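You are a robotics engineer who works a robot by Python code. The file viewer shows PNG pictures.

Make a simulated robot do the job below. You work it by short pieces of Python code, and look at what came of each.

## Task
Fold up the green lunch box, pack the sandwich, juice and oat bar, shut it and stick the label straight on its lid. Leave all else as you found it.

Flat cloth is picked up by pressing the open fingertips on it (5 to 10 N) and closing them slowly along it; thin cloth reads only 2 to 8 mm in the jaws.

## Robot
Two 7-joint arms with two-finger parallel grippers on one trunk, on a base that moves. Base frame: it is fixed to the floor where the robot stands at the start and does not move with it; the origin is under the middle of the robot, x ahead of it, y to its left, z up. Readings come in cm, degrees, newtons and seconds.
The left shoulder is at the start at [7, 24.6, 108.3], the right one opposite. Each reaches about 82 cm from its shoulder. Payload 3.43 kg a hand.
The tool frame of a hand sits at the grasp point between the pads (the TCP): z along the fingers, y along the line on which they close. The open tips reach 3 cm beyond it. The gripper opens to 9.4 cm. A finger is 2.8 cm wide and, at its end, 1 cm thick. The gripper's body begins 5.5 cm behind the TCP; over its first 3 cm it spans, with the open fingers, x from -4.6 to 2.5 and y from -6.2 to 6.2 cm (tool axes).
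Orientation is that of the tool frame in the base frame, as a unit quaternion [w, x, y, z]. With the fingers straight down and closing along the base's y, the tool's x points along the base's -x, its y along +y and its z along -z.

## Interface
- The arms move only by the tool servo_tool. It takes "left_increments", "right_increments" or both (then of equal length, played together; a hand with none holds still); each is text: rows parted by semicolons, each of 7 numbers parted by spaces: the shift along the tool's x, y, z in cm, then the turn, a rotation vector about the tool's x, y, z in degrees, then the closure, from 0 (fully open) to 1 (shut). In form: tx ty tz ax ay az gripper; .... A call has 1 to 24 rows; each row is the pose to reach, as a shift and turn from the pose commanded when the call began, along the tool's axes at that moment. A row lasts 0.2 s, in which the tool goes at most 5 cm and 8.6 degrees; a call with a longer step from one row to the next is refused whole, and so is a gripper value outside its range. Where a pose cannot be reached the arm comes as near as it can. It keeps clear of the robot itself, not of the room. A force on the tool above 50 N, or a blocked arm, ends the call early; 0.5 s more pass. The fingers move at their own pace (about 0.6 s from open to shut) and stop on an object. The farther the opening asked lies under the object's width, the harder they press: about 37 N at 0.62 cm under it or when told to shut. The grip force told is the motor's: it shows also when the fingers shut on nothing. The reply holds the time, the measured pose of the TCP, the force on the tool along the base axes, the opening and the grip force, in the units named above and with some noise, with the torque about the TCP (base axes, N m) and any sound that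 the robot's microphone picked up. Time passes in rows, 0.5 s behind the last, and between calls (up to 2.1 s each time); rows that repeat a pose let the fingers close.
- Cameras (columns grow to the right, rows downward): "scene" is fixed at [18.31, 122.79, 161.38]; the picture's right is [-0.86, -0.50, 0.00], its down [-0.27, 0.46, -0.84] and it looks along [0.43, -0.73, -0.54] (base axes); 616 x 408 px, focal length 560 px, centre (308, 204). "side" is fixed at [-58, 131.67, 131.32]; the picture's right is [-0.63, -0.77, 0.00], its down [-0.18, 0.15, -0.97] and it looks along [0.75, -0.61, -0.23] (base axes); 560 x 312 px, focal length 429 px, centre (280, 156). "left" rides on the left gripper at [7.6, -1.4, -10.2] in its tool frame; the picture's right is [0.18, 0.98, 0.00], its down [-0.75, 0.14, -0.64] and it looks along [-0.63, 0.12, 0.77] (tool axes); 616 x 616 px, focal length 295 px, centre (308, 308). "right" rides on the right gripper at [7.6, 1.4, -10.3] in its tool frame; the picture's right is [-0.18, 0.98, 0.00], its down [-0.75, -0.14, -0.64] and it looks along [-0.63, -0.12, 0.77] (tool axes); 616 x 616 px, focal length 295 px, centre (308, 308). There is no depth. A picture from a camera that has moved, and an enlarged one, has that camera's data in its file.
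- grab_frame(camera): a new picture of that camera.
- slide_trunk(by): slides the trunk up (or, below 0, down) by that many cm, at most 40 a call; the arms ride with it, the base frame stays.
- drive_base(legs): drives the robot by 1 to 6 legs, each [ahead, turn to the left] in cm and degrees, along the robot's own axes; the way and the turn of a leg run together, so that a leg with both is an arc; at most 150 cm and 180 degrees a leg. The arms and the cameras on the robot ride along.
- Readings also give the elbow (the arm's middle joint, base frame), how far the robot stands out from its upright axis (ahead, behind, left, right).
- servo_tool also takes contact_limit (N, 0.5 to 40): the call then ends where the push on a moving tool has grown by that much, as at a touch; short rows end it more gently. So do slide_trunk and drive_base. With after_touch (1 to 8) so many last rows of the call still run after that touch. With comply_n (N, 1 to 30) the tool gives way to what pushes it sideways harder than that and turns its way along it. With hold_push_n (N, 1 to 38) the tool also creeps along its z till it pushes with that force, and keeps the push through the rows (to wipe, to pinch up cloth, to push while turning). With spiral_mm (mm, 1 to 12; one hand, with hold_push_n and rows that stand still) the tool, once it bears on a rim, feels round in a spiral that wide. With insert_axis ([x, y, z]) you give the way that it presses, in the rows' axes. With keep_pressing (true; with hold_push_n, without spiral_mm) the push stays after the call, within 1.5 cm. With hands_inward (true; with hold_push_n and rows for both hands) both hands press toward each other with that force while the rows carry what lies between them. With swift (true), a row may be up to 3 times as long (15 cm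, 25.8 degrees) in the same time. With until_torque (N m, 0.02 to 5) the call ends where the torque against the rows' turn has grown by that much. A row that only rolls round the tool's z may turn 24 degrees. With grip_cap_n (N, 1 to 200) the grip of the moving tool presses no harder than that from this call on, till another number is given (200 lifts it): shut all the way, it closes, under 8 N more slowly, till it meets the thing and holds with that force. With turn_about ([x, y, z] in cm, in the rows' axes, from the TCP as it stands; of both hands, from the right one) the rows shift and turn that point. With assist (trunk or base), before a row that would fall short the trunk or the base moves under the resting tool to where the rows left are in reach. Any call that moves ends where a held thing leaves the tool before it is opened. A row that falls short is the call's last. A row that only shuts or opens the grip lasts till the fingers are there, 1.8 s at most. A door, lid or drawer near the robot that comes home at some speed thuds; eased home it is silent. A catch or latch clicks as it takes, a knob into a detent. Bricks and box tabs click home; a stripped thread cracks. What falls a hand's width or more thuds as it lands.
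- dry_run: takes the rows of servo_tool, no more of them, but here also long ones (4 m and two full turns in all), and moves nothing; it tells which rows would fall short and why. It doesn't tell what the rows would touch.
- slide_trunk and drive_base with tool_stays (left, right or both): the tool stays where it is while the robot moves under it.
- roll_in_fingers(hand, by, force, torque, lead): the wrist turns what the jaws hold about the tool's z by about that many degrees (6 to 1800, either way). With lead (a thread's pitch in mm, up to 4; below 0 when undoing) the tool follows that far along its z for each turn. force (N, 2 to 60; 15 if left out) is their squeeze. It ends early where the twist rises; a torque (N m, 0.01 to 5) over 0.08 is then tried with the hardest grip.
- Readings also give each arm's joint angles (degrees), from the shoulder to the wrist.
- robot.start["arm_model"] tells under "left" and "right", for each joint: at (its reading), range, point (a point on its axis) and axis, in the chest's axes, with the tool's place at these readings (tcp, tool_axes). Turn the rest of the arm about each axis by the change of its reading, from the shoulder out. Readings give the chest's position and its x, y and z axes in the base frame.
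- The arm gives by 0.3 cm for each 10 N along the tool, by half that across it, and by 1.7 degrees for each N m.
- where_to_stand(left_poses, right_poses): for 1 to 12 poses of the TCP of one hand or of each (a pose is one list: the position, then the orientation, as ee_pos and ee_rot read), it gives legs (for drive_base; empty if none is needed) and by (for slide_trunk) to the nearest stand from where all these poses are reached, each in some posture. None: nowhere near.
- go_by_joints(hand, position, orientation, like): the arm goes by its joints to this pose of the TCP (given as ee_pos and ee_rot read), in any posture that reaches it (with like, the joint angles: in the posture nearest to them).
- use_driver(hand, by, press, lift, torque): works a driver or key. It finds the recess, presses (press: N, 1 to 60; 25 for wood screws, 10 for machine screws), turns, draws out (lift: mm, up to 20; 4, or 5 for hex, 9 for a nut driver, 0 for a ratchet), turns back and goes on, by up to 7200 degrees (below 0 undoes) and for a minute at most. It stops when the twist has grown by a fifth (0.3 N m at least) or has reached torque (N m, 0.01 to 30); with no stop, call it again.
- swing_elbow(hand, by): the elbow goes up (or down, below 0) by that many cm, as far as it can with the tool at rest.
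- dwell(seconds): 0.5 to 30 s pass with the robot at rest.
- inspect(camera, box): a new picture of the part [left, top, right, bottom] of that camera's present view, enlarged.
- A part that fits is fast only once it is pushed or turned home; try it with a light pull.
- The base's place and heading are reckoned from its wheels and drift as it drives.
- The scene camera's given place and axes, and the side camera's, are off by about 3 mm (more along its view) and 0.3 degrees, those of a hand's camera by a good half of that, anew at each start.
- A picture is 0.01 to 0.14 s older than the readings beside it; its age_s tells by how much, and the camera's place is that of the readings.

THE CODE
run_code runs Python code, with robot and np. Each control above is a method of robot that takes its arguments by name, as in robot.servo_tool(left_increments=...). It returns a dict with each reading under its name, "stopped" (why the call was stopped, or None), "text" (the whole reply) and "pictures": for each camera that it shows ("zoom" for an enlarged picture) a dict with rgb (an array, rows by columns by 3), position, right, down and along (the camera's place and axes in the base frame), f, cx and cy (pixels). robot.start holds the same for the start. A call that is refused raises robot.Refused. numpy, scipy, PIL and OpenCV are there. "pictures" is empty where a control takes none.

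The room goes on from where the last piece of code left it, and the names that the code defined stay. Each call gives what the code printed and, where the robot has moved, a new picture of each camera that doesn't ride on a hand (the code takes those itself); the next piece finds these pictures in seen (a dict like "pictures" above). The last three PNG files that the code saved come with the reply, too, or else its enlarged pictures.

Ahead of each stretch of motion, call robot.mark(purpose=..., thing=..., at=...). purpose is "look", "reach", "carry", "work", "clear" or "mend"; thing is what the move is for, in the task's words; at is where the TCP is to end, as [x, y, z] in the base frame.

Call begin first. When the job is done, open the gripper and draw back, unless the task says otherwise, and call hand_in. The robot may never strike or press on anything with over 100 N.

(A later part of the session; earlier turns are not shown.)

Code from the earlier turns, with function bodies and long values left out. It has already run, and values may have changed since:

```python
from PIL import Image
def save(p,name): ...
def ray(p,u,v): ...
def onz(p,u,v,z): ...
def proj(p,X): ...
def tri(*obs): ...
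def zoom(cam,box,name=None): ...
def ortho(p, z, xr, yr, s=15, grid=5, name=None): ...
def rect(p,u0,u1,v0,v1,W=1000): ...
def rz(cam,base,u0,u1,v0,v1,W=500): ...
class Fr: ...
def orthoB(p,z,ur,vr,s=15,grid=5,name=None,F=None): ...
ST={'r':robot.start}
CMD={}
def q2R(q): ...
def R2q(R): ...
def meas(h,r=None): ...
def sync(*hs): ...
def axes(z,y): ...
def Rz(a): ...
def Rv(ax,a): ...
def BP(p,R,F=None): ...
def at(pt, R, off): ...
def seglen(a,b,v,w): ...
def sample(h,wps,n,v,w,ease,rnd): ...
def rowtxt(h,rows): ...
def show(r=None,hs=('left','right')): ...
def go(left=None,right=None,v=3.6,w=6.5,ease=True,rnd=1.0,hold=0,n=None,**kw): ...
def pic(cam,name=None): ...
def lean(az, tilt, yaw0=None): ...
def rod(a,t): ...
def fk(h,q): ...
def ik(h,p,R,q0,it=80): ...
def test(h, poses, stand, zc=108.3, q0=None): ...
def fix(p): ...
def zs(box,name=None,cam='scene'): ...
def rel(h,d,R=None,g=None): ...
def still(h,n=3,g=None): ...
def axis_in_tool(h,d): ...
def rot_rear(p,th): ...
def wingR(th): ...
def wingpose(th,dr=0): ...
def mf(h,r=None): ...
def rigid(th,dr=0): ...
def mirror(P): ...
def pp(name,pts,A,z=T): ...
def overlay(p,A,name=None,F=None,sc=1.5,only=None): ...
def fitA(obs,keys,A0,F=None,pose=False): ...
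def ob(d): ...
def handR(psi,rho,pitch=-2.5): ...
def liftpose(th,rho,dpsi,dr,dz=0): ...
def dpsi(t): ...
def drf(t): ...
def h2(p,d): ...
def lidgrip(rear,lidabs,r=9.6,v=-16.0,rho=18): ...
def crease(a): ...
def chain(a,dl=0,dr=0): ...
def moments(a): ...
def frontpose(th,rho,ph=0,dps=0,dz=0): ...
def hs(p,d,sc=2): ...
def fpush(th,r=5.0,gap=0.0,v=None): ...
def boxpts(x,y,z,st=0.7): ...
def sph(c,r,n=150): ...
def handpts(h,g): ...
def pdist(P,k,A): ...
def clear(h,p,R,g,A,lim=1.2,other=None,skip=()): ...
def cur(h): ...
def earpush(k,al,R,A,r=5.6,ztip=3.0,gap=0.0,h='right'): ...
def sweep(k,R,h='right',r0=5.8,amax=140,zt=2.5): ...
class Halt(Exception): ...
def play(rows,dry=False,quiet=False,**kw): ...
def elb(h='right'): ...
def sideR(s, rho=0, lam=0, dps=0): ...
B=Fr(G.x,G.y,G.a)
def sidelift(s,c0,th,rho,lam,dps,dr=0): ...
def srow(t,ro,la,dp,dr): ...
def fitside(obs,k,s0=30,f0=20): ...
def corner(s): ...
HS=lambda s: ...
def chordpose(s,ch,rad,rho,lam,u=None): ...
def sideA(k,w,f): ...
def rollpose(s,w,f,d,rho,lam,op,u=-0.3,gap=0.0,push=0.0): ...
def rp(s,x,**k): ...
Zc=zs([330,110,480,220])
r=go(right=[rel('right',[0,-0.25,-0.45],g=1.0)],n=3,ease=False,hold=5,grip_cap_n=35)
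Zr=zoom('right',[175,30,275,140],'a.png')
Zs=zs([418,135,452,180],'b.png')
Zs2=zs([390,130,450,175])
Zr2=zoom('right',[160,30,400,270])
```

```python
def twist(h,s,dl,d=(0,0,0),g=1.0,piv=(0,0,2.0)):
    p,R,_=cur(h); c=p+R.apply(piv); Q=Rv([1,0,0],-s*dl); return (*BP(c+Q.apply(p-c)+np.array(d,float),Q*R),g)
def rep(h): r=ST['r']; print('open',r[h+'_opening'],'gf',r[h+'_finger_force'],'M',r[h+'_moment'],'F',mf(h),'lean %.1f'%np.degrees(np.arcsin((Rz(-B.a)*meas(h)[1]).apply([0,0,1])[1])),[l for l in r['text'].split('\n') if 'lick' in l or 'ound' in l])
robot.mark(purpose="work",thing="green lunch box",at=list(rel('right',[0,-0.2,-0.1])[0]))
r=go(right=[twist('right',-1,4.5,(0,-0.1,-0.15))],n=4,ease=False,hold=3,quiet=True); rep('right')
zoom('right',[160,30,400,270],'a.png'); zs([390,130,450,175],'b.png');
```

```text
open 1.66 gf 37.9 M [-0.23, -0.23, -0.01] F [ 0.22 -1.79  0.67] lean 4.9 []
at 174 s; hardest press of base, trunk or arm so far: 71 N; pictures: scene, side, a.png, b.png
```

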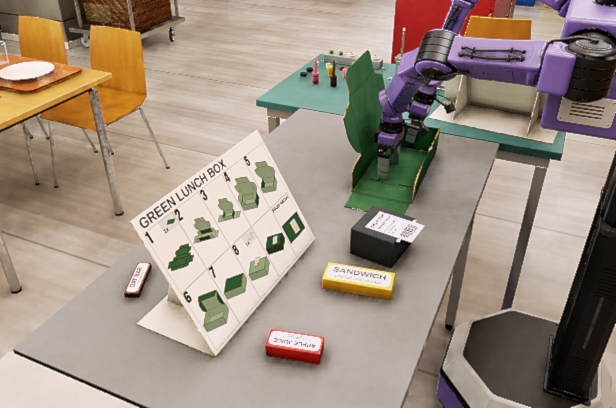

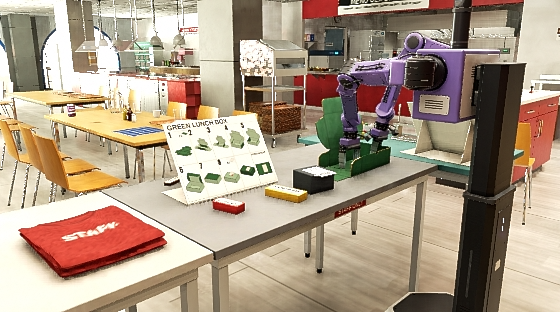

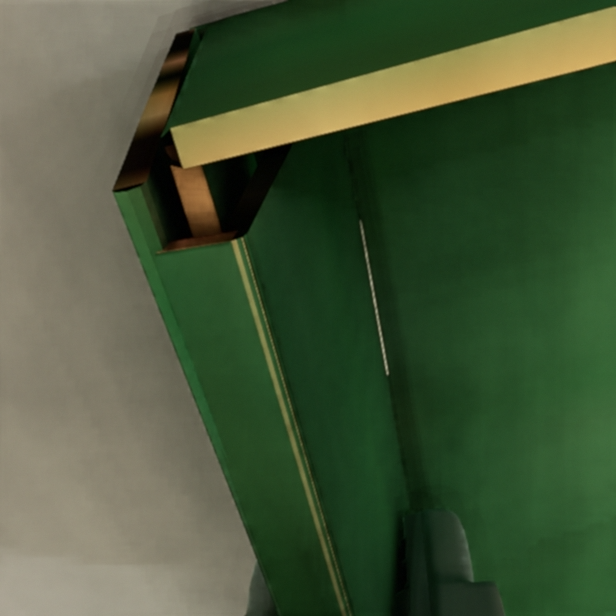

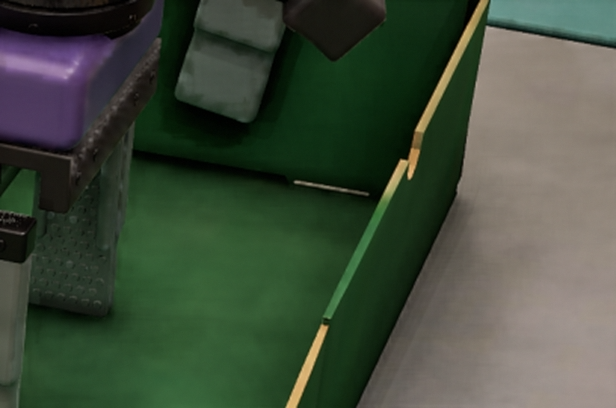

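```python
p,R=meas('right'); p=B.B(p); R=Rz(-B.a)*R; vw=(p+R.apply([0,-0.83-0.15,3]))[1]; print(p,vw)
Zs2=zs([390,130,450,175]); Zr2=zoom('right',[160,30,400,270])
print(B.B(tri((Zs2,294,182),(Zr2,387,374))[0]),B.B(tri((Zs2,369,194),(Zr2,361,221))[0]))
robot.mark(purpose="work",thing="green lunch box",at=list(B.W([-0.1,vw+0.6,3.9])))
R5=sideR(-1,5,0)
wp=[(*BP([p[0],vw+1.2,p[2]],sideR(-1,9,2)),1-2.7/9.4),(*BP([-0.1,vw+1.25,3.85],R5),1-2.7/9.4)]
for w in wp: print(clear('right',B.B(w[0]),Rz(-B.a)*w[1],w[2],sideA('R',90,168),other=(B.B(meas('left')[0]),Rz(-B.a)*meas('left')[1],0)))
r=go(right=wp[:1],n=2,hold=1,quiet=True,grip_cap_n=200); rep('right')
r=go(right=wp[1:],n=3,hold=1,quiet=True); rep('right')
r=go(right=[(*BP([-0.1,vw+0.8,3.9],sideR(-1,5,1.5)),1.0)],n=3,hold=3,quiet=True); rep('right')
zoom('right',[160,30,400,270],'a.png'); zs([390,130,450,175],'b.png');
```

```text
[ -0.06 -12.56   5.64] -13.283605939691753
[ -2.69 -11.48   0.43] [ -5.31 -11.45   0.51]
fing-efR 0.6, fing-erR 0.6, fing-sR 0.4, fing-tR 0.6, fing-iR 0.2, hands 5.4
fing-base 0.4, fing-efR 0.7, fing-erR 0.7, fing-sR 0.4, fing-tR 0.4, fing-iR -0.1, fing-table 0.7, body-sR 1.0, body-tR 0.9, body-iR 0.9, hands 5.1
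open 2.7 gf 1.6 M [0.03, 0.02, 0.0] F [-0.26 -3.4  -1.8 ] lean 2.7 []
open 2.71 gf 2.1 M [0.06, 0.03, -0.01] F [ 1.05 -0.45  3.5 ] lean 1.2 []
open 1.52 gf 34.4 M [0.21, 0.18, 0.02] F [-0.87  1.55  5.74] lean 2.7 []
at 178 s; hardest press of base, trunk or arm so far: 71 N; pictures: scene, side, a.png, b.png
```

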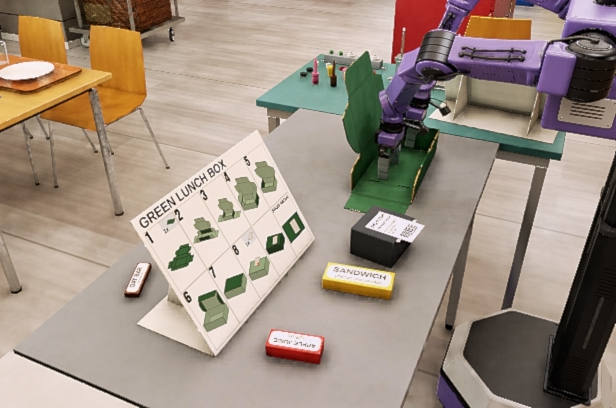

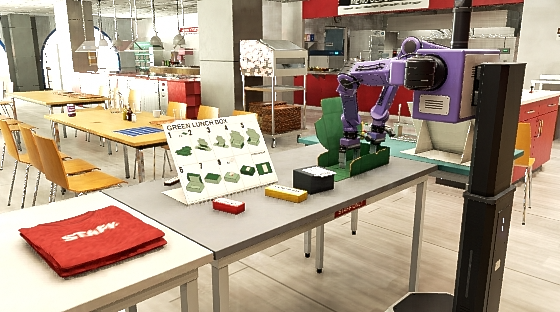

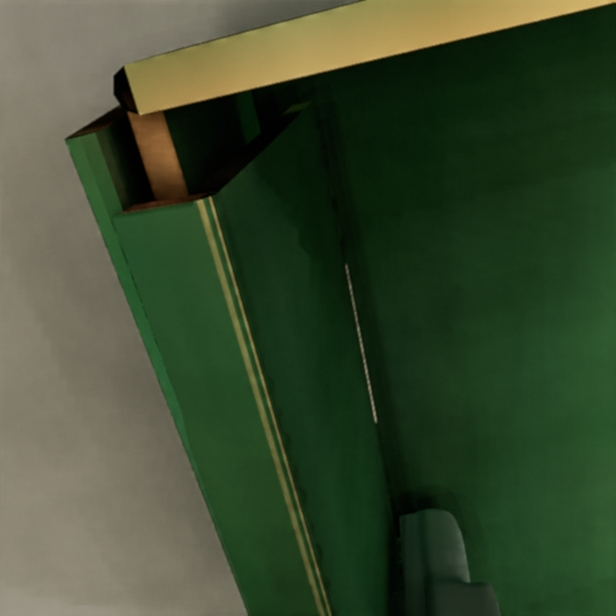

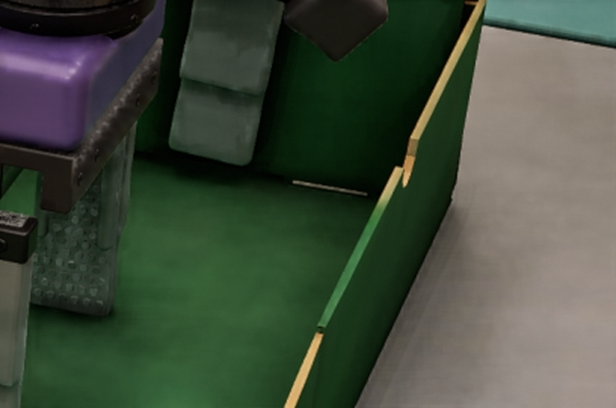

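```python
Zs2=zs([390,130,450,175]); Zr2=zoom('right',[160,30,400,270])
print(B.B(tri((Zs2,293,182),(Zr2,376,422))[0]),B.B(tri((Zs2,367,194),(Zr2,346,264))[0]))
p,R=meas('right'); print(B.B(p+R.apply([0,-0.76,3])),B.B(p+R.apply([0,0.76,3])))
robot.mark(purpose="work",thing="green lunch box",at=list(CMD['right'][0]))
r=go(right=[twist('right',-1,2.5,(0,-0.1,0.1),piv=(0,0,3))],n=3,ease=False,hold=3,quiet=True); rep('right'); print(r['text'])
zoom('right',[160,30,400,270],'a.png'); zs([390,130,450,175],'b.png');
```

```text
[ -2.65 -11.45   0.44] [ -5.23 -11.44   0.51]
[  0.33 -12.65   1.14] [  0.33 -11.13   1.21]
open 1.45 gf 32.0 M [-1.02, 0.1, -0.04] F [0.73 4.42 0.13] lean 2.9 []
time: 178.8
left_ee_pos: [71.12, -14.78, 83.3]
left_ee_rot: [0.0, -0.045, 0.999, 0.0]
left_force: [-1.3, -3.5, 5.2]
left_mean force: [-0.3, -2.88, 4.63]
left_moment: [0.14, 0.04, 0.02]
left_opening: 9.37
left_finger_force: 0.0
left_joint angles: [91.0, -2.3, 44.8, 67.2, -52.1, -58.1, 76.4]
left_elbow: [54.16, 5.21, 123.32]
right_ee_pos: [71.05, -32.62, 84.12]
right_ee_rot: [0.039, -0.067, 0.997, 0.028]
right_force: [0.9, 5.2, 0.6]
right_mean force: [0.12, 4.48, 0.13]
right_moment: [-1.02, 0.1, -0.04]
right_opening: 1.45
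right_finger_force: 32.0
right_joint angles: [113.8, -4.8, 5.3, 94.8, 3.1, -16.3, 8.7]
right_elbow: [56.4, -38.19, 133.63]
right joints allow a turn about the tool's z of: [170.0, -240.0]
trunk travel left (down, up): [-82.8, 1.2]
robot x, y, heading: [20.23, -19.34, 5.1]
stands out: [56.6, 27.2, 31.2, 30.9]
chest position: [20.2, -19.13, 124.8]
chest axes: [[0.9962, 0.0875, 0.0003], [-0.0875, 0.9962, -0.0003], [-0.0003, 0.0003, 1.0]]
hardest press of base, trunk or arm so far: 71 N
stops so far: 2
at 179 s; hardest press of base, trunk or arm so far: 71 N; pictures: scene, side, a.png, b.png
```

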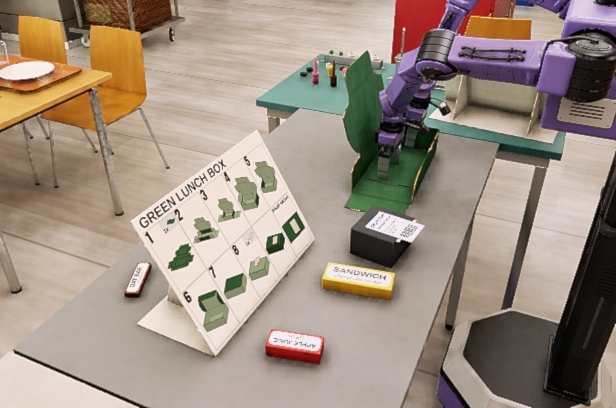

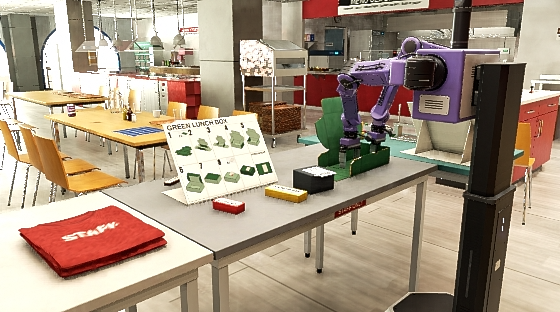

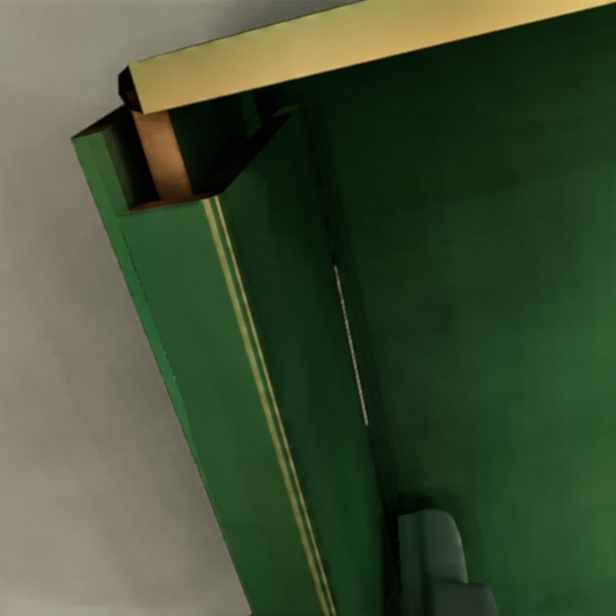

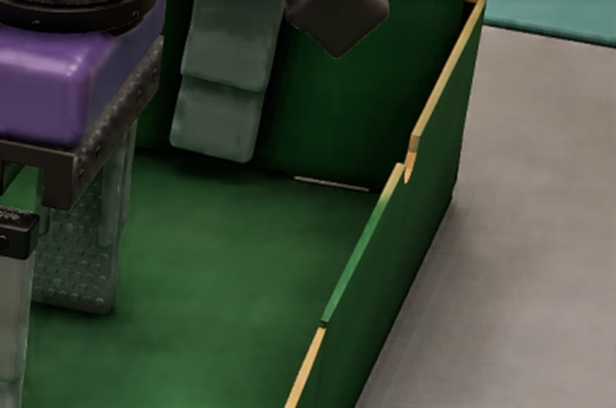

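```python
p,R=meas('right'); vw=B.B(p+R.apply([0,-0.75,3]))[1]-0.05; print(vw)
Rn=sideR(-1,4,-6)
# outer pad (with rib) touches the wall's top at z=7.9
def pinchpose(s,vw,op,R,ztcp=3.95,u=-0.1):
    q=R.apply([0,s*(op/2-0.15),-(7.8-ztcp)]); return np.array([u,vw-q[1],ztcp]),R
robot.mark(purpose="work",thing="green lunch box",at=list(B.W(pinchpose(-1,vw,1.6,Rn)[0])))
r=go(right=[(*BP(*pinchpose(-1,vw,2.5,Rn)),1-2.5/9.4)],n=3,hold=1,quiet=True); rep('right')
r=go(right=[(*BP(*pinchpose(-1,vw,1.7,Rn)),1.0)],n=2,hold=4,quiet=True); rep('right'); print(r['text'])
zoom('right',[160,30,400,270],'a.png'); zs([390,130,450,175],'b.png');
```

```text
-12.890972627263936
open 2.57 gf 1.0 M [0.1, -0.02, -0.01] F [ 0.16 -2.54 -1.1 ] lean -5.0 []
open 1.44 gf 29.9 M [1.08, 0.07, 0.05] F [0.34 4.07 1.83] lean -3.1 []
time: 181.3
left_ee_pos: [71.19, -14.71, 83.4]
left_ee_rot: [0.0, -0.045, 0.999, -0.002]
left_force: [-0.1, -1.2, 3.7]
left_mean force: [-0.1, -1.75, 3.64]
left_moment: [-0.1, -0.01, 0.05]
left_opening: 9.38
left_finger_force: 0.1
left_joint angles: [90.9, -2.0, 44.9, 67.3, -52.3, -57.7, 76.1]
left_elbow: [53.84, 5.26, 123.01]
right_ee_pos: [71.04, -32.38, 84.25]
right_ee_rot: [0.037, -0.068, 0.997, -0.025]
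right_force: [-0.5, 4.0, 1.7]
right_mean force: [-0.21, 4.08, 1.83]
right_moment: [1.08, 0.07, 0.05]
right_opening: 1.44
right_finger_force: 29.9
right_joint angles: [114.0, -13.5, 1.7, 93.5, 5.2, -19.1, 14.7]
right_elbow: [55.69, -33.93, 133.53]
right joints allow a turn about the tool's z of: [50.0, -250.0]
trunk travel left (down, up): [-82.8, 1.2]
robot x, y, heading: [20.23, -19.34, 5.1]
stands out: [56.6, 27.2, 31.2, 31.2]
chest position: [20.12, -19.19, 124.76]
chest axes: [[0.9962, 0.0876, 0.0004], [-0.0876, 0.9962, -0.0002], [-0.0004, 0.0001, 1.0]]
hardest press of base, trunk or arm so far: 71 N
stops so far: 2
at 181 s; hardest press of base, trunk or arm so far: 71 N; pictures: scene, side, a.png, b.png
```

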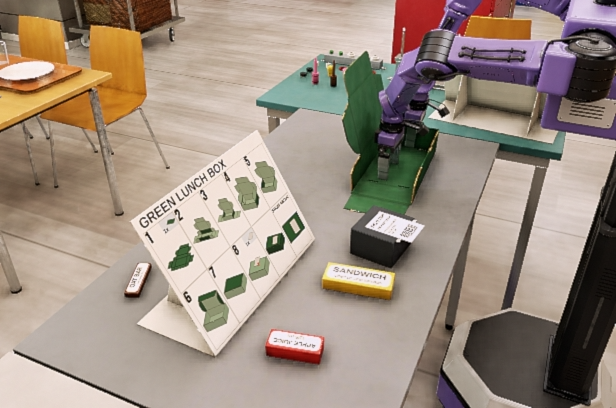

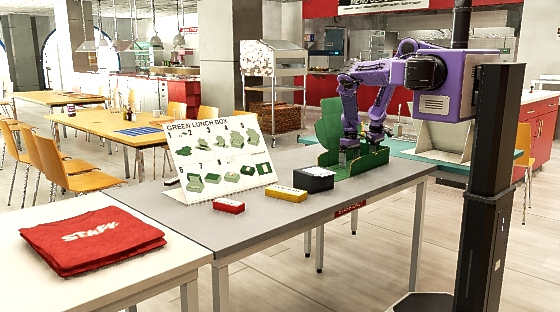

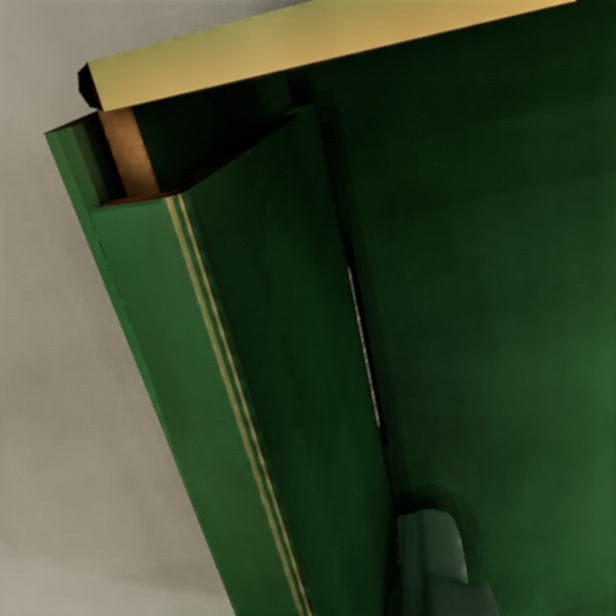

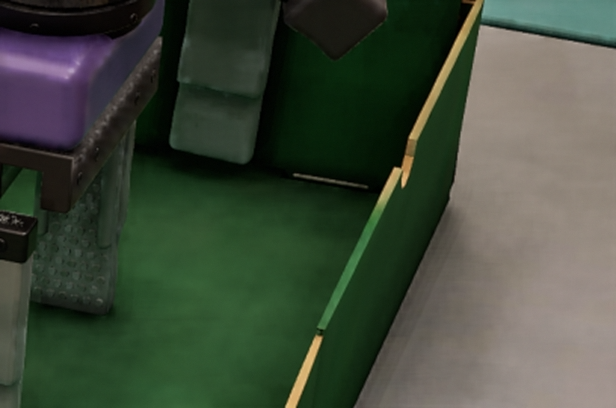

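```python
print([k for k in ST['r'].keys() if 'left' not in k and 'right' not in k])
Zs2=zs([390,130,450,175]); Zr2=zoom('right',[160,30,400,270])
print(B.B(tri((Zs2,293,175),(Zr2,379,427))[0]),B.B(tri((Zs2,367,187),(Zr2,349,267))[0]))
ims=[zs([410,145,435,162])['rgb']]
robot.mark(purpose="work",thing="green lunch box",at=list(rel('right',[0,0,-0.4])[0]))
r=go(right=[rel('right',[0,0.1,-0.45])],n=2,hold=2,quiet=True); rep('right')
ims.append(zs([410,145,435,162])['rgb'])
p,R,_=cur('right')
robot.mark(purpose="clear",thing="green lunch box",at=list(B.W(p+[0,0.3,0.4])))
r=go(right=[(*BP(p+[0,0.3,0.4],sideR(-1,4,-2)),1-3.6/9.4)],n=3,hold=2,quiet=True); rep('right')
ims.append(zs([410,145,435,162])['rgb'])
Image.fromarray(np.vstack(ims).astype(np.uint8)).save('b.png'); zoom('right',[160,30,400,270],'a.png');
```

```text
['stopped', 'text', 'time', 'robot x, y, heading', 'stands out', 'chest position', 'chest axes', 'hardest press of base, trunk or arm so far', 'stops so far', 'pictures']
[ -2.58 -11.74   0.56] [ -5.18 -11.71   0.64]
open 1.45 gf 30.1 M [1.25, 0.14, 0.09] F [-1.27 -0.24 10.07] lean -2.8 []
open 3.57 gf 0.1 M [-0.04, 0.01, 0.0] F [-0.17 -0.05 -0.06] lean -1.3 []
at 184 s; hardest press of base, trunk or arm so far: 71 N; pictures: scene, side, b.png, a.png
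```

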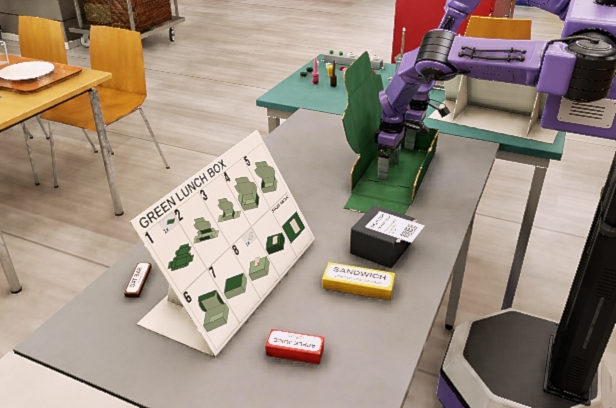

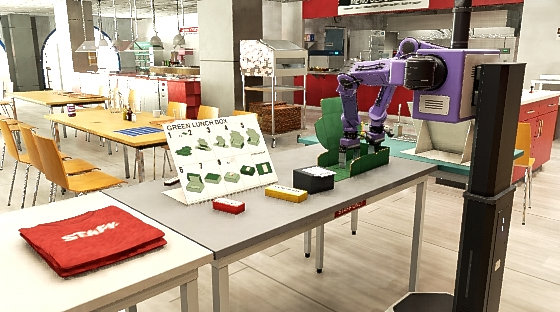

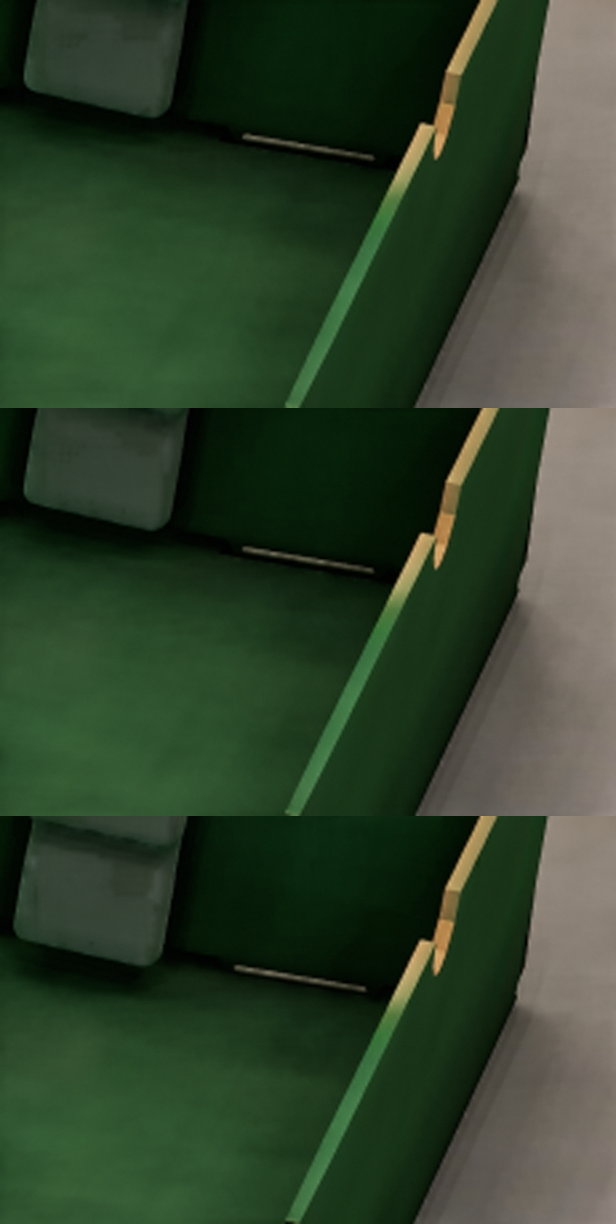

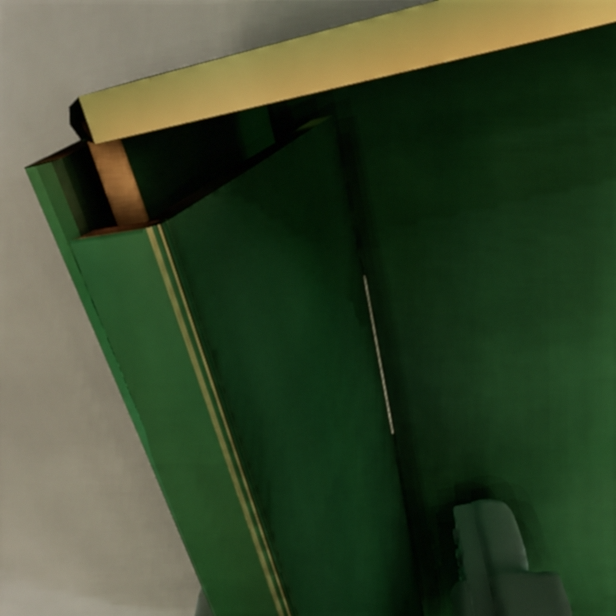

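```python
Zs3=zs([410,145,435,162]); Zr2=zoom('right',[160,30,400,270])
print(B.B(tri((Zs3,235,151),(Zr2,392,433))[0]),B.B(tri((Zs3,366,173),(Zr2,365,277))[0]))
Zc=zs([330,110,480,220]); overlay(Zc,sideA('R',90,178),'a.png',sc=2)
zoom('right',[255,100,335,225],'b.png')
zs([345,198,375,214],'c.png');
```

```text
[ -2.63 -11.17   0.5 ] [ -5.22 -11.13   0.58]
at 184 s; hardest press of base, trunk or arm so far: 71 N; pictures: a.png, b.png, c.png
```

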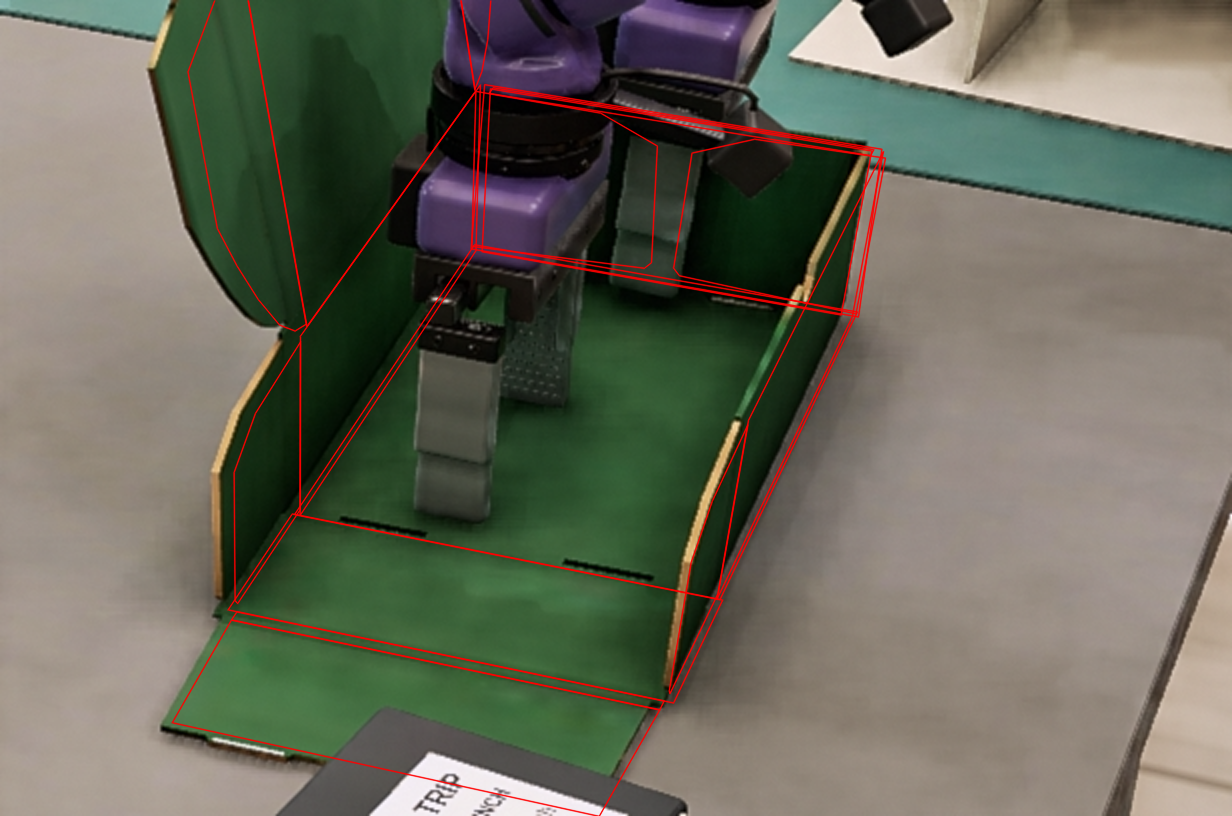

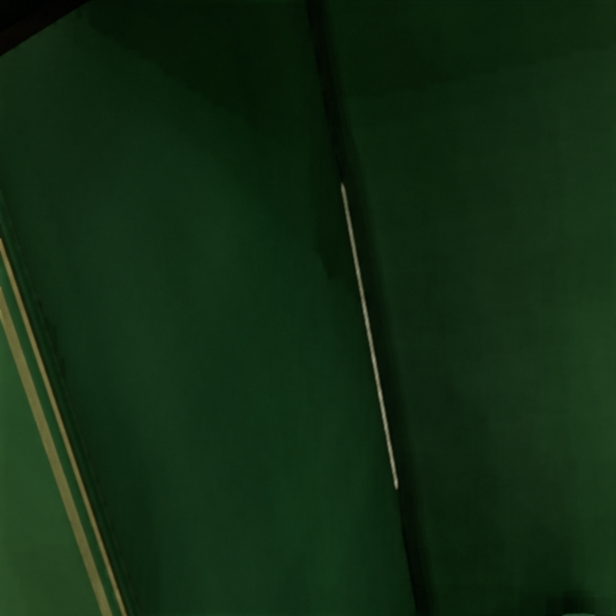

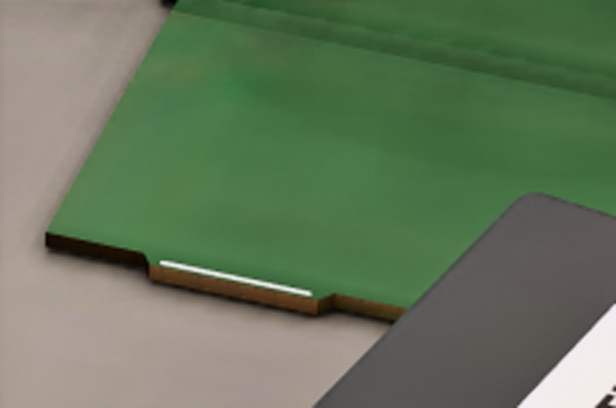

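```python
ps=pic('scene','s.png'); pl=pic('left','l.png'); pr=pic('right','r.png')
```

```text
at 184 s; hardest press of base, trunk or arm so far: 71 N; pictures: s.png, l.png, r.png
```

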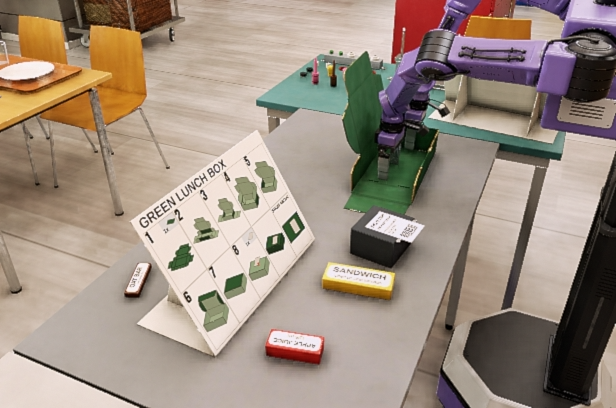

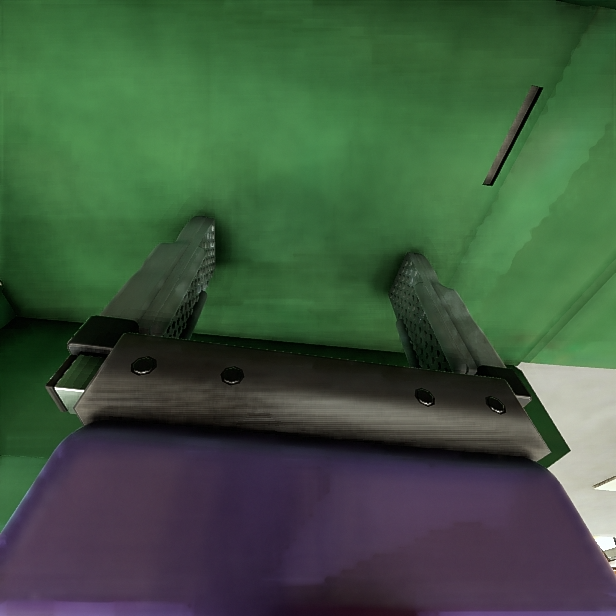

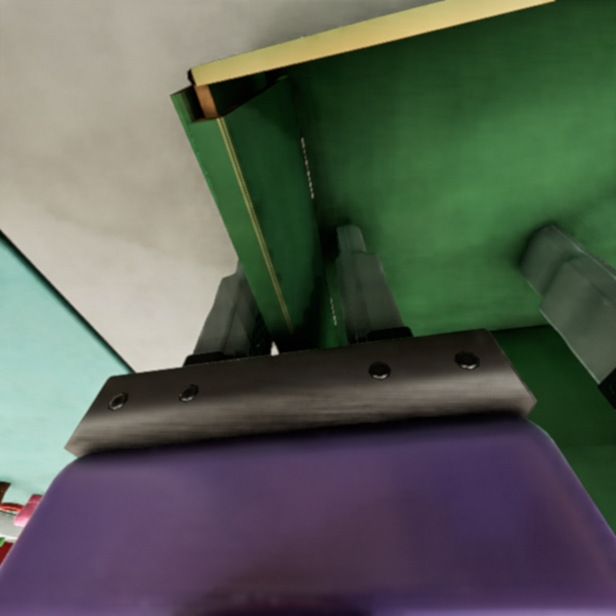

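```python
z1=zoom('right',[260,110,360,210],'z1.png'); z2=zoom('right',[150,50,330,230],'z2.png'); z3=zoom('right',[270,240,390,360],'z3.png')
print(ST['r']['text'])
```

```text
time: 184.1
left_ee_pos: [71.19, -14.7, 83.37]
left_ee_rot: [0.001, -0.045, 0.999, -0.001]
left_force: [0.1, -0.3, 4.0]
left_mean force: [-0.14, -0.24, 3.34]
left_moment: [0.0, 0.02, 0.05]
left_opening: 9.38
left_finger_force: 0.1
left_joint angles: [90.9, -2.0, 44.8, 67.3, -52.3, -57.9, 76.2]
left_elbow: [54.15, 5.39, 123.14]
right_ee_pos: [70.78, -32.23, 84.17]
right_ee_rot: [0.033, -0.068, 0.997, -0.009]
right_force: [-1.0, 0.5, 0.1]
right_mean force: [-0.16, -0.07, -0.06]
right_moment: [-0.04, 0.01, 0.0]
right_opening: 3.57
right_finger_force: 0.1
right_joint angles: [113.9, -11.2, 2.9, 93.8, 4.9, -18.7, 13.2]
right_elbow: [55.76, -35.01, 133.71]
right joints allow a turn about the tool's z of: [90.0, -250.0]
trunk travel left (down, up): [-82.8, 1.2]
robot x, y, heading: [20.23, -19.34, 5.1]
stands out: [56.6, 27.2, 31.2, 31.0]
chest position: [20.18, -19.12, 124.79]
chest axes: [[0.9962, 0.0875, 0.0003], [-0.0875, 0.9962, 0.0], [-0.0003, -0.0001, 1.0]]
hardest press of base, trunk or arm so far: 71 N
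stops so far: 2
at 184 s; hardest press of base, trunk or arm so far: 71 N; pictures: z1.png, z2.png, z3.png
```

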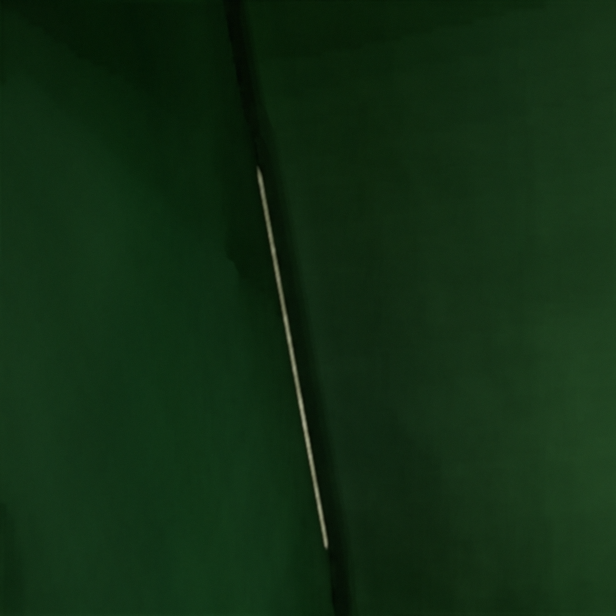

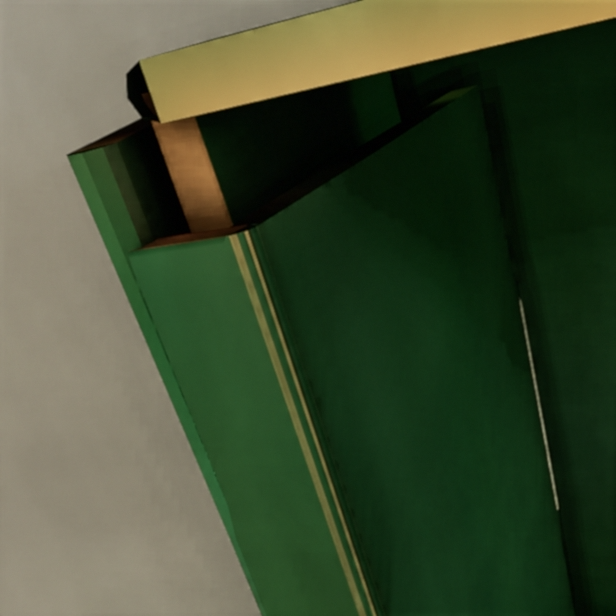

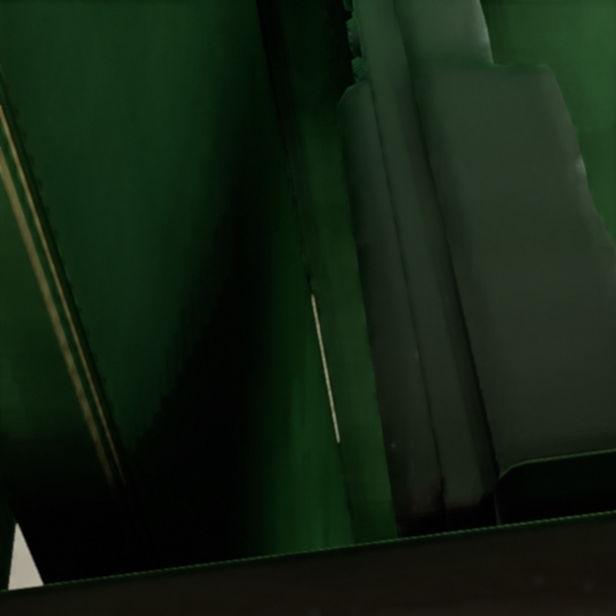

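```python
zl=zoom('left',[450,70,580,200],'z1.png')
A=sideA('R',89,175)
overlay(pl,A,'o1.png',sc=1.5); overlay(pr,A,'o2.png',sc=1.5)
```

```text
at 184 s; hardest press of base, trunk or arm so far: 71 N; pictures: z1.png, o1.png, o2.png
```

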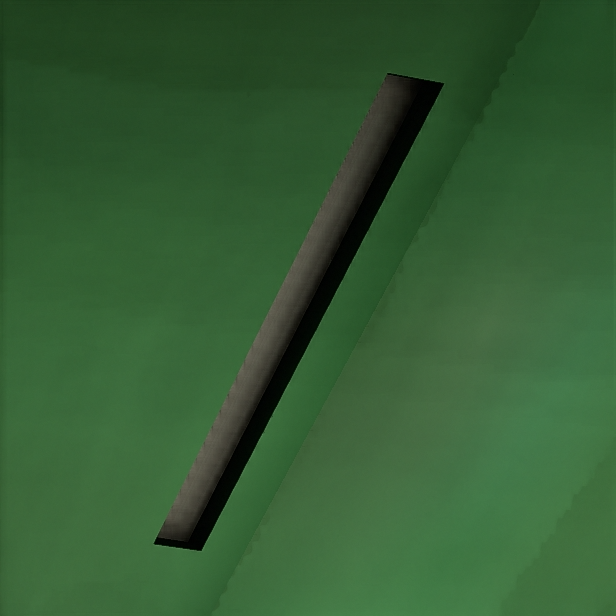

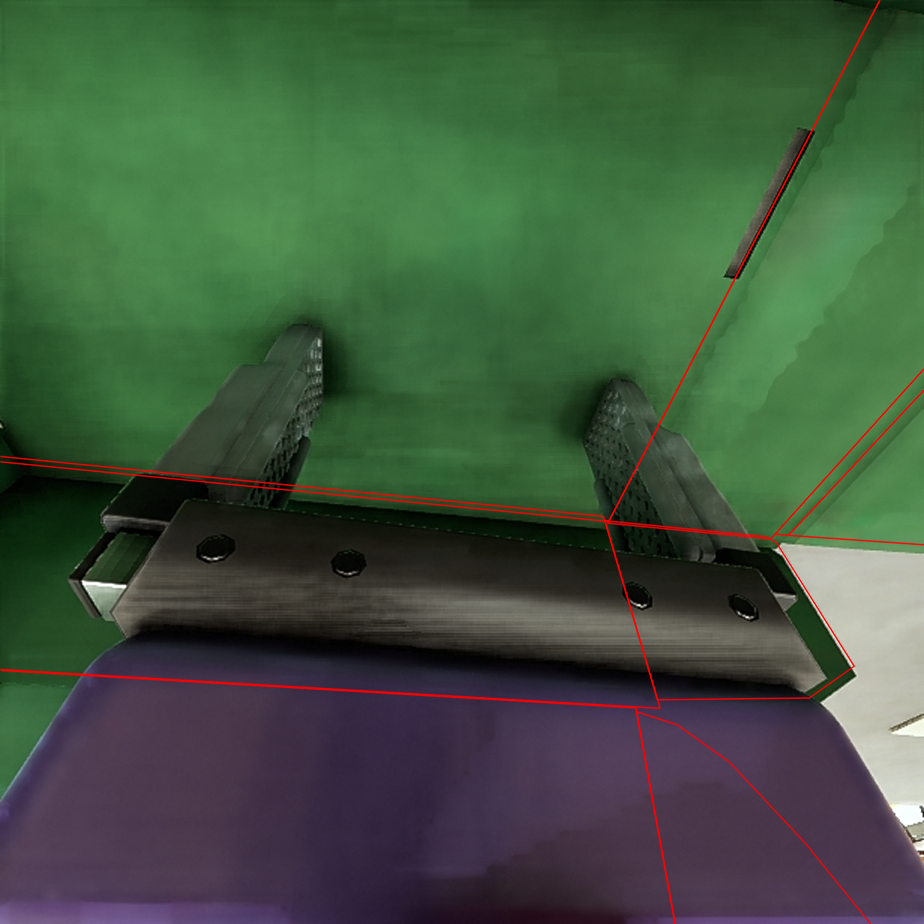

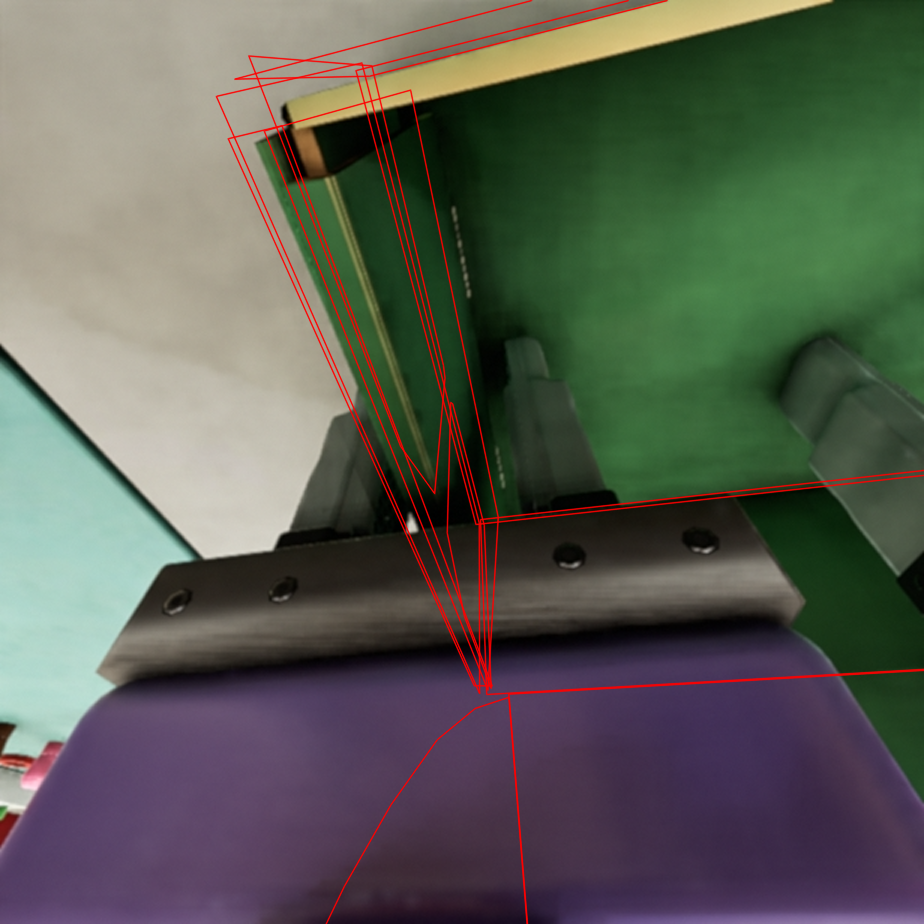

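```python
for uv in [(388,73),(444,83),(202,551),(154,544)]: print('slot',B.B(onz(zl,*uv,80.3)))
for uv in [(260,168),(326,548)]: print('bead f',B.B(onz(z1,*uv,80.45)))
for uv in [(313,295),(339,442)]: print('bead r',B.B(onz(z3,*uv,80.45)))
for n,uv,z in [('wall outer top corner',(68,154),87.9),('strip outer',(131,251),88.1),('strip in',(231,236),88.1),('flap top inner',(250,230),88.0),('flap bottom corner',(478,87),80.6),('front wall inner corner',(161,121),87.9),('front wall outer corner',(139,61),87.9),('fw inner',(616,20),87.9),('ear a',(152,123),87.7),('ear b',(197,117),87.7),('ear c',(190,231),87.7),('ear d',(231,225),87.7),('wall outer far',(262,616),87.9),('y line far',(368,616),88.1)]:
    print(n,B.B(onz(z2,*uv,z)))
print(B.B(np.array(pr['position'])),B.B(np.array(pl['position'])))
```

```text
slot [-5.58 12.45  0.3 ]
slot [-5.58 12.91  0.3 ]
slot [-2.09 12.95  0.3 ]
slot [-2.08 12.48  0.3 ]
bead f [ -5.33 -11.14   0.45]
bead f [ -2.76 -11.15   0.45]
bead r [  3.42 -11.13   0.45]
bead r [  6.   -11.13   0.45]
wall outer top corner [ -8.07 -12.61   7.9 ]
strip outer [ -7.67 -12.42   8.1 ]
strip in [ -7.64 -11.92   8.1 ]
flap top inner [ -7.63 -11.85   8.  ]
flap bottom corner [ -7.34 -11.18   0.6 ]
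front wall inner corner [ -8.1  -12.12   7.9 ]
front wall outer corner [ -8.33 -12.12   7.9 ]
fw inner [-8.07 -9.99  7.9 ]
ear a [ -8.09 -12.23   7.7 ]
ear b [ -8.07 -12.01   7.7 ]
ear c [ -7.64 -12.24   7.7 ]
ear d [ -7.63 -12.02   7.7 ]
wall outer far [ -5.6  -12.61   7.9 ]
y line far [ -5.58 -11.88   8.1 ]
[ -8.45 -10.21  13.74] [-5.13  4.35 13.59]
at 184 s; hardest press of base, trunk or arm so far: 71 N; pictures: none, as the robot has not moved
```

```python
Bold=B; c_=B.W([0.4,0.47,0]); B=Fr(c_[0],c_[1],B.a)
sync('left'); show(); rep('right'); print(cur('right'))
R=sideR(-1,4,-5,0); print(R.as_matrix().round(3)); print(pinchpose(-1,-13.02,1.45,R,ztcp=3.9,u=-0.3))
```

```text
L box [2.27 5.02 3.37] z [ 0. -0. -1.] y [ 0.05  1.   -0.  ] F [ 0.06 -0.31  4.  ] open 9.38 gf 0.1 err [0. 0. 0.] q [ 91.  -2.  45.  67. -52. -58.  76.]
R box [ -0.51 -12.29   4.17] z [ 0.06 -0.02 -1.  ] y [ 0.    1.   -0.02] F [-0.92  0.63  0.1 ] open 3.57 gf 0.1 err [-0.01  0.38  0.27] q [114. -11.   3.  94.   5. -19.  13.]
  >> left_mean force: [-0.14, -0.24, 3.34]
  >> right_mean force: [-0.16, -0.07, -0.06]
open 3.57 gf 0.1 M [-0.04, 0.01, 0.0] F [-0.17 -0.05 -0.06] lean -1.3 []
(array([ -0.5 , -12.67,   3.9 ]), Rotation.from_matrix(array([[-1.  , -0.  ,  0.07],
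                            [-0.  ,  1.  , -0.03],
                            [-0.07, -0.03, -1.  ]])), 0.6170212765957447)
[[-1.   -0.    0.07]
 [-0.01  1.   -0.09]
 [-0.07 -0.09 -0.99]]
(array([ -0.3 , -12.79,   3.9 ]), Rotation.from_matrix(array([[-1.  , -0.  ,  0.07],
                            [-0.01,  1.  , -0.09],
                            [-0.07, -0.09, -0.99]])))
at 184 s; hardest press of base, trunk or arm so far: 71 N; pictures: none, as the robot has not moved
```

```python
sync()
robot.mark(purpose='work',thing='green lunch box: right inner flap tabs into slots',at=list(B.W([-0.3,-12.7,3.9])))
r=play({'left':still('left',3)},hold_push_n=24,keep_pressing=True)
R=sideR(-1,4,-4.5,0); p,_=pinchpose(-1,-13.0,1.45,R,ztcp=3.9,u=-0.3)
p0,R0,g0=cur('right')
r=go(right=[(*BP(p,R),1-2.0/9.4)],n=3,ease=False,quiet=True)
r=play({'right':still('right',3,1.0)}); rep('right')
z1=zoom('right',[240,100,370,230],'z1.png'); pr=pic('right','r.png')
```

```text
L box [2.27 5.02 3.35] z [ 0. -0. -1.] y [ 0.05  1.   -0.  ] F [-0.89  3.05 23.1 ] open 9.38 gf 0.0 err [0. 0. 0.] q [ 91.  -2.  45.  67. -52. -58.  76.]
  >> left_mean force: [-0.78, 1.12, 13.77]
  >> right_mean force: [-0.04, -0.04, -0.07]
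R box [ -0.49 -12.51   4.18] z [ 0.07 -0.04 -1.  ] y [-0.    1.   -0.04] F [-2.99  3.94  4.6 ] open 1.39 gf 32.9 err [-0.19  0.22  0.28] q [114. -12.   2.  94.   5. -18.  13.]
  >> left_mean force: [-0.07, 2.61, 24.23]
  >> right_mean force: [-3.43, 2.71, 4.55]
open 1.39 gf 32.9 M [1.19, 0.14, 0.05] F [-3.03  3.15  4.55] lean -2.1 []
at 187 s; hardest press of base, trunk or arm so far: 71 N; pictures: scene, side, z1.png, r.png
```

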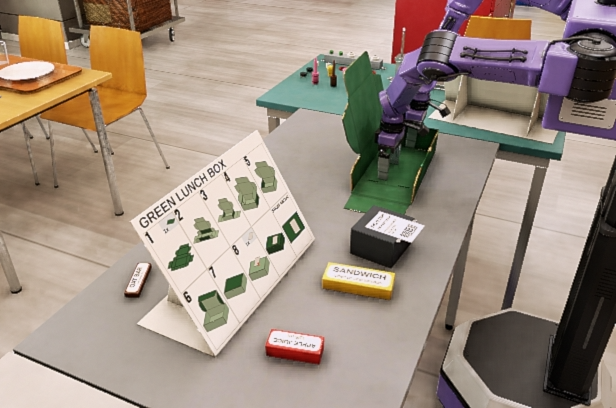

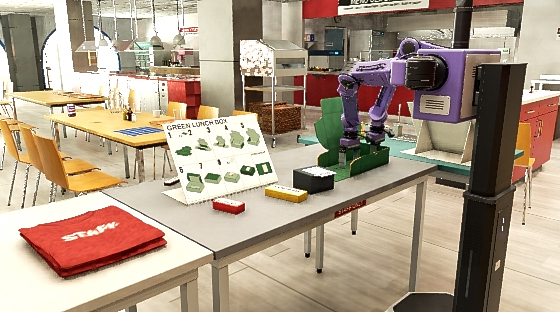

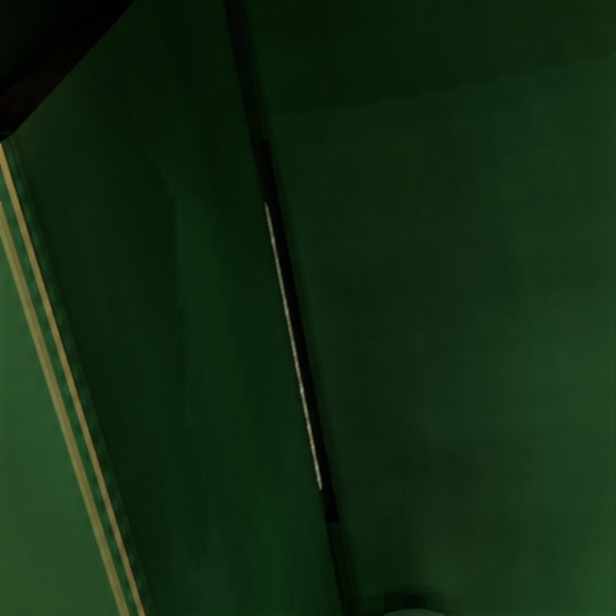

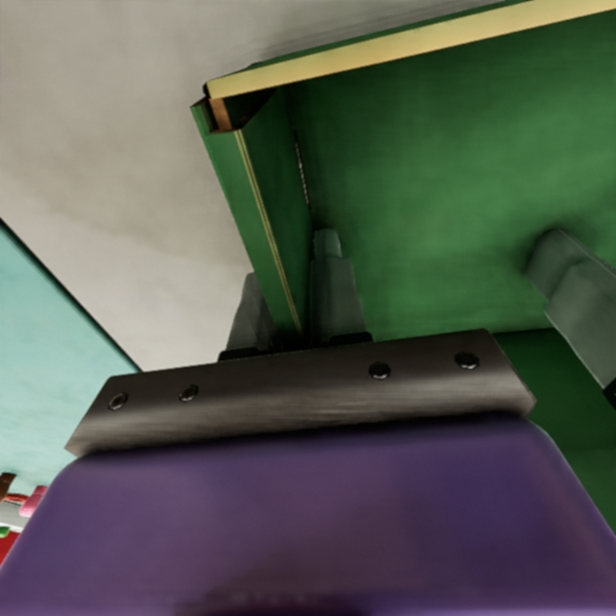

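```python
p,R,g=cur('right')
r=go(right=[(*BP(p+[0,0,-0.45],R),1.0)],n=4,hold=2,ease=False,grip_cap_n=18); rep('right')
z1=zoom('right',[240,100,370,230],'z1.png'); z2=zoom('right',[170,60,330,220],'z2.png')
```

```text
R box [ -0.49 -12.53   4.17] z [ 0.07 -0.05 -1.  ] y [-0.    1.   -0.05] F [-2.59  0.96 14.5 ] open 1.47 gf 18.3 err [-0.19  0.2   0.72] q [114. -13.   2.  93.   5. -19.  14.]
  >> left_mean force: [1.08, 2.6, 23.12]
  >> right_mean force: [-2.46, 0.8, 14.45]
open 1.47 gf 18.3 M [0.67, 0.24, 0.08] F [-2.33  1.13 14.45] lean -2.8 []
at 188 s; hardest press of base, trunk or arm so far: 71 N; pictures: scene, side, z1.png, z2.png
```

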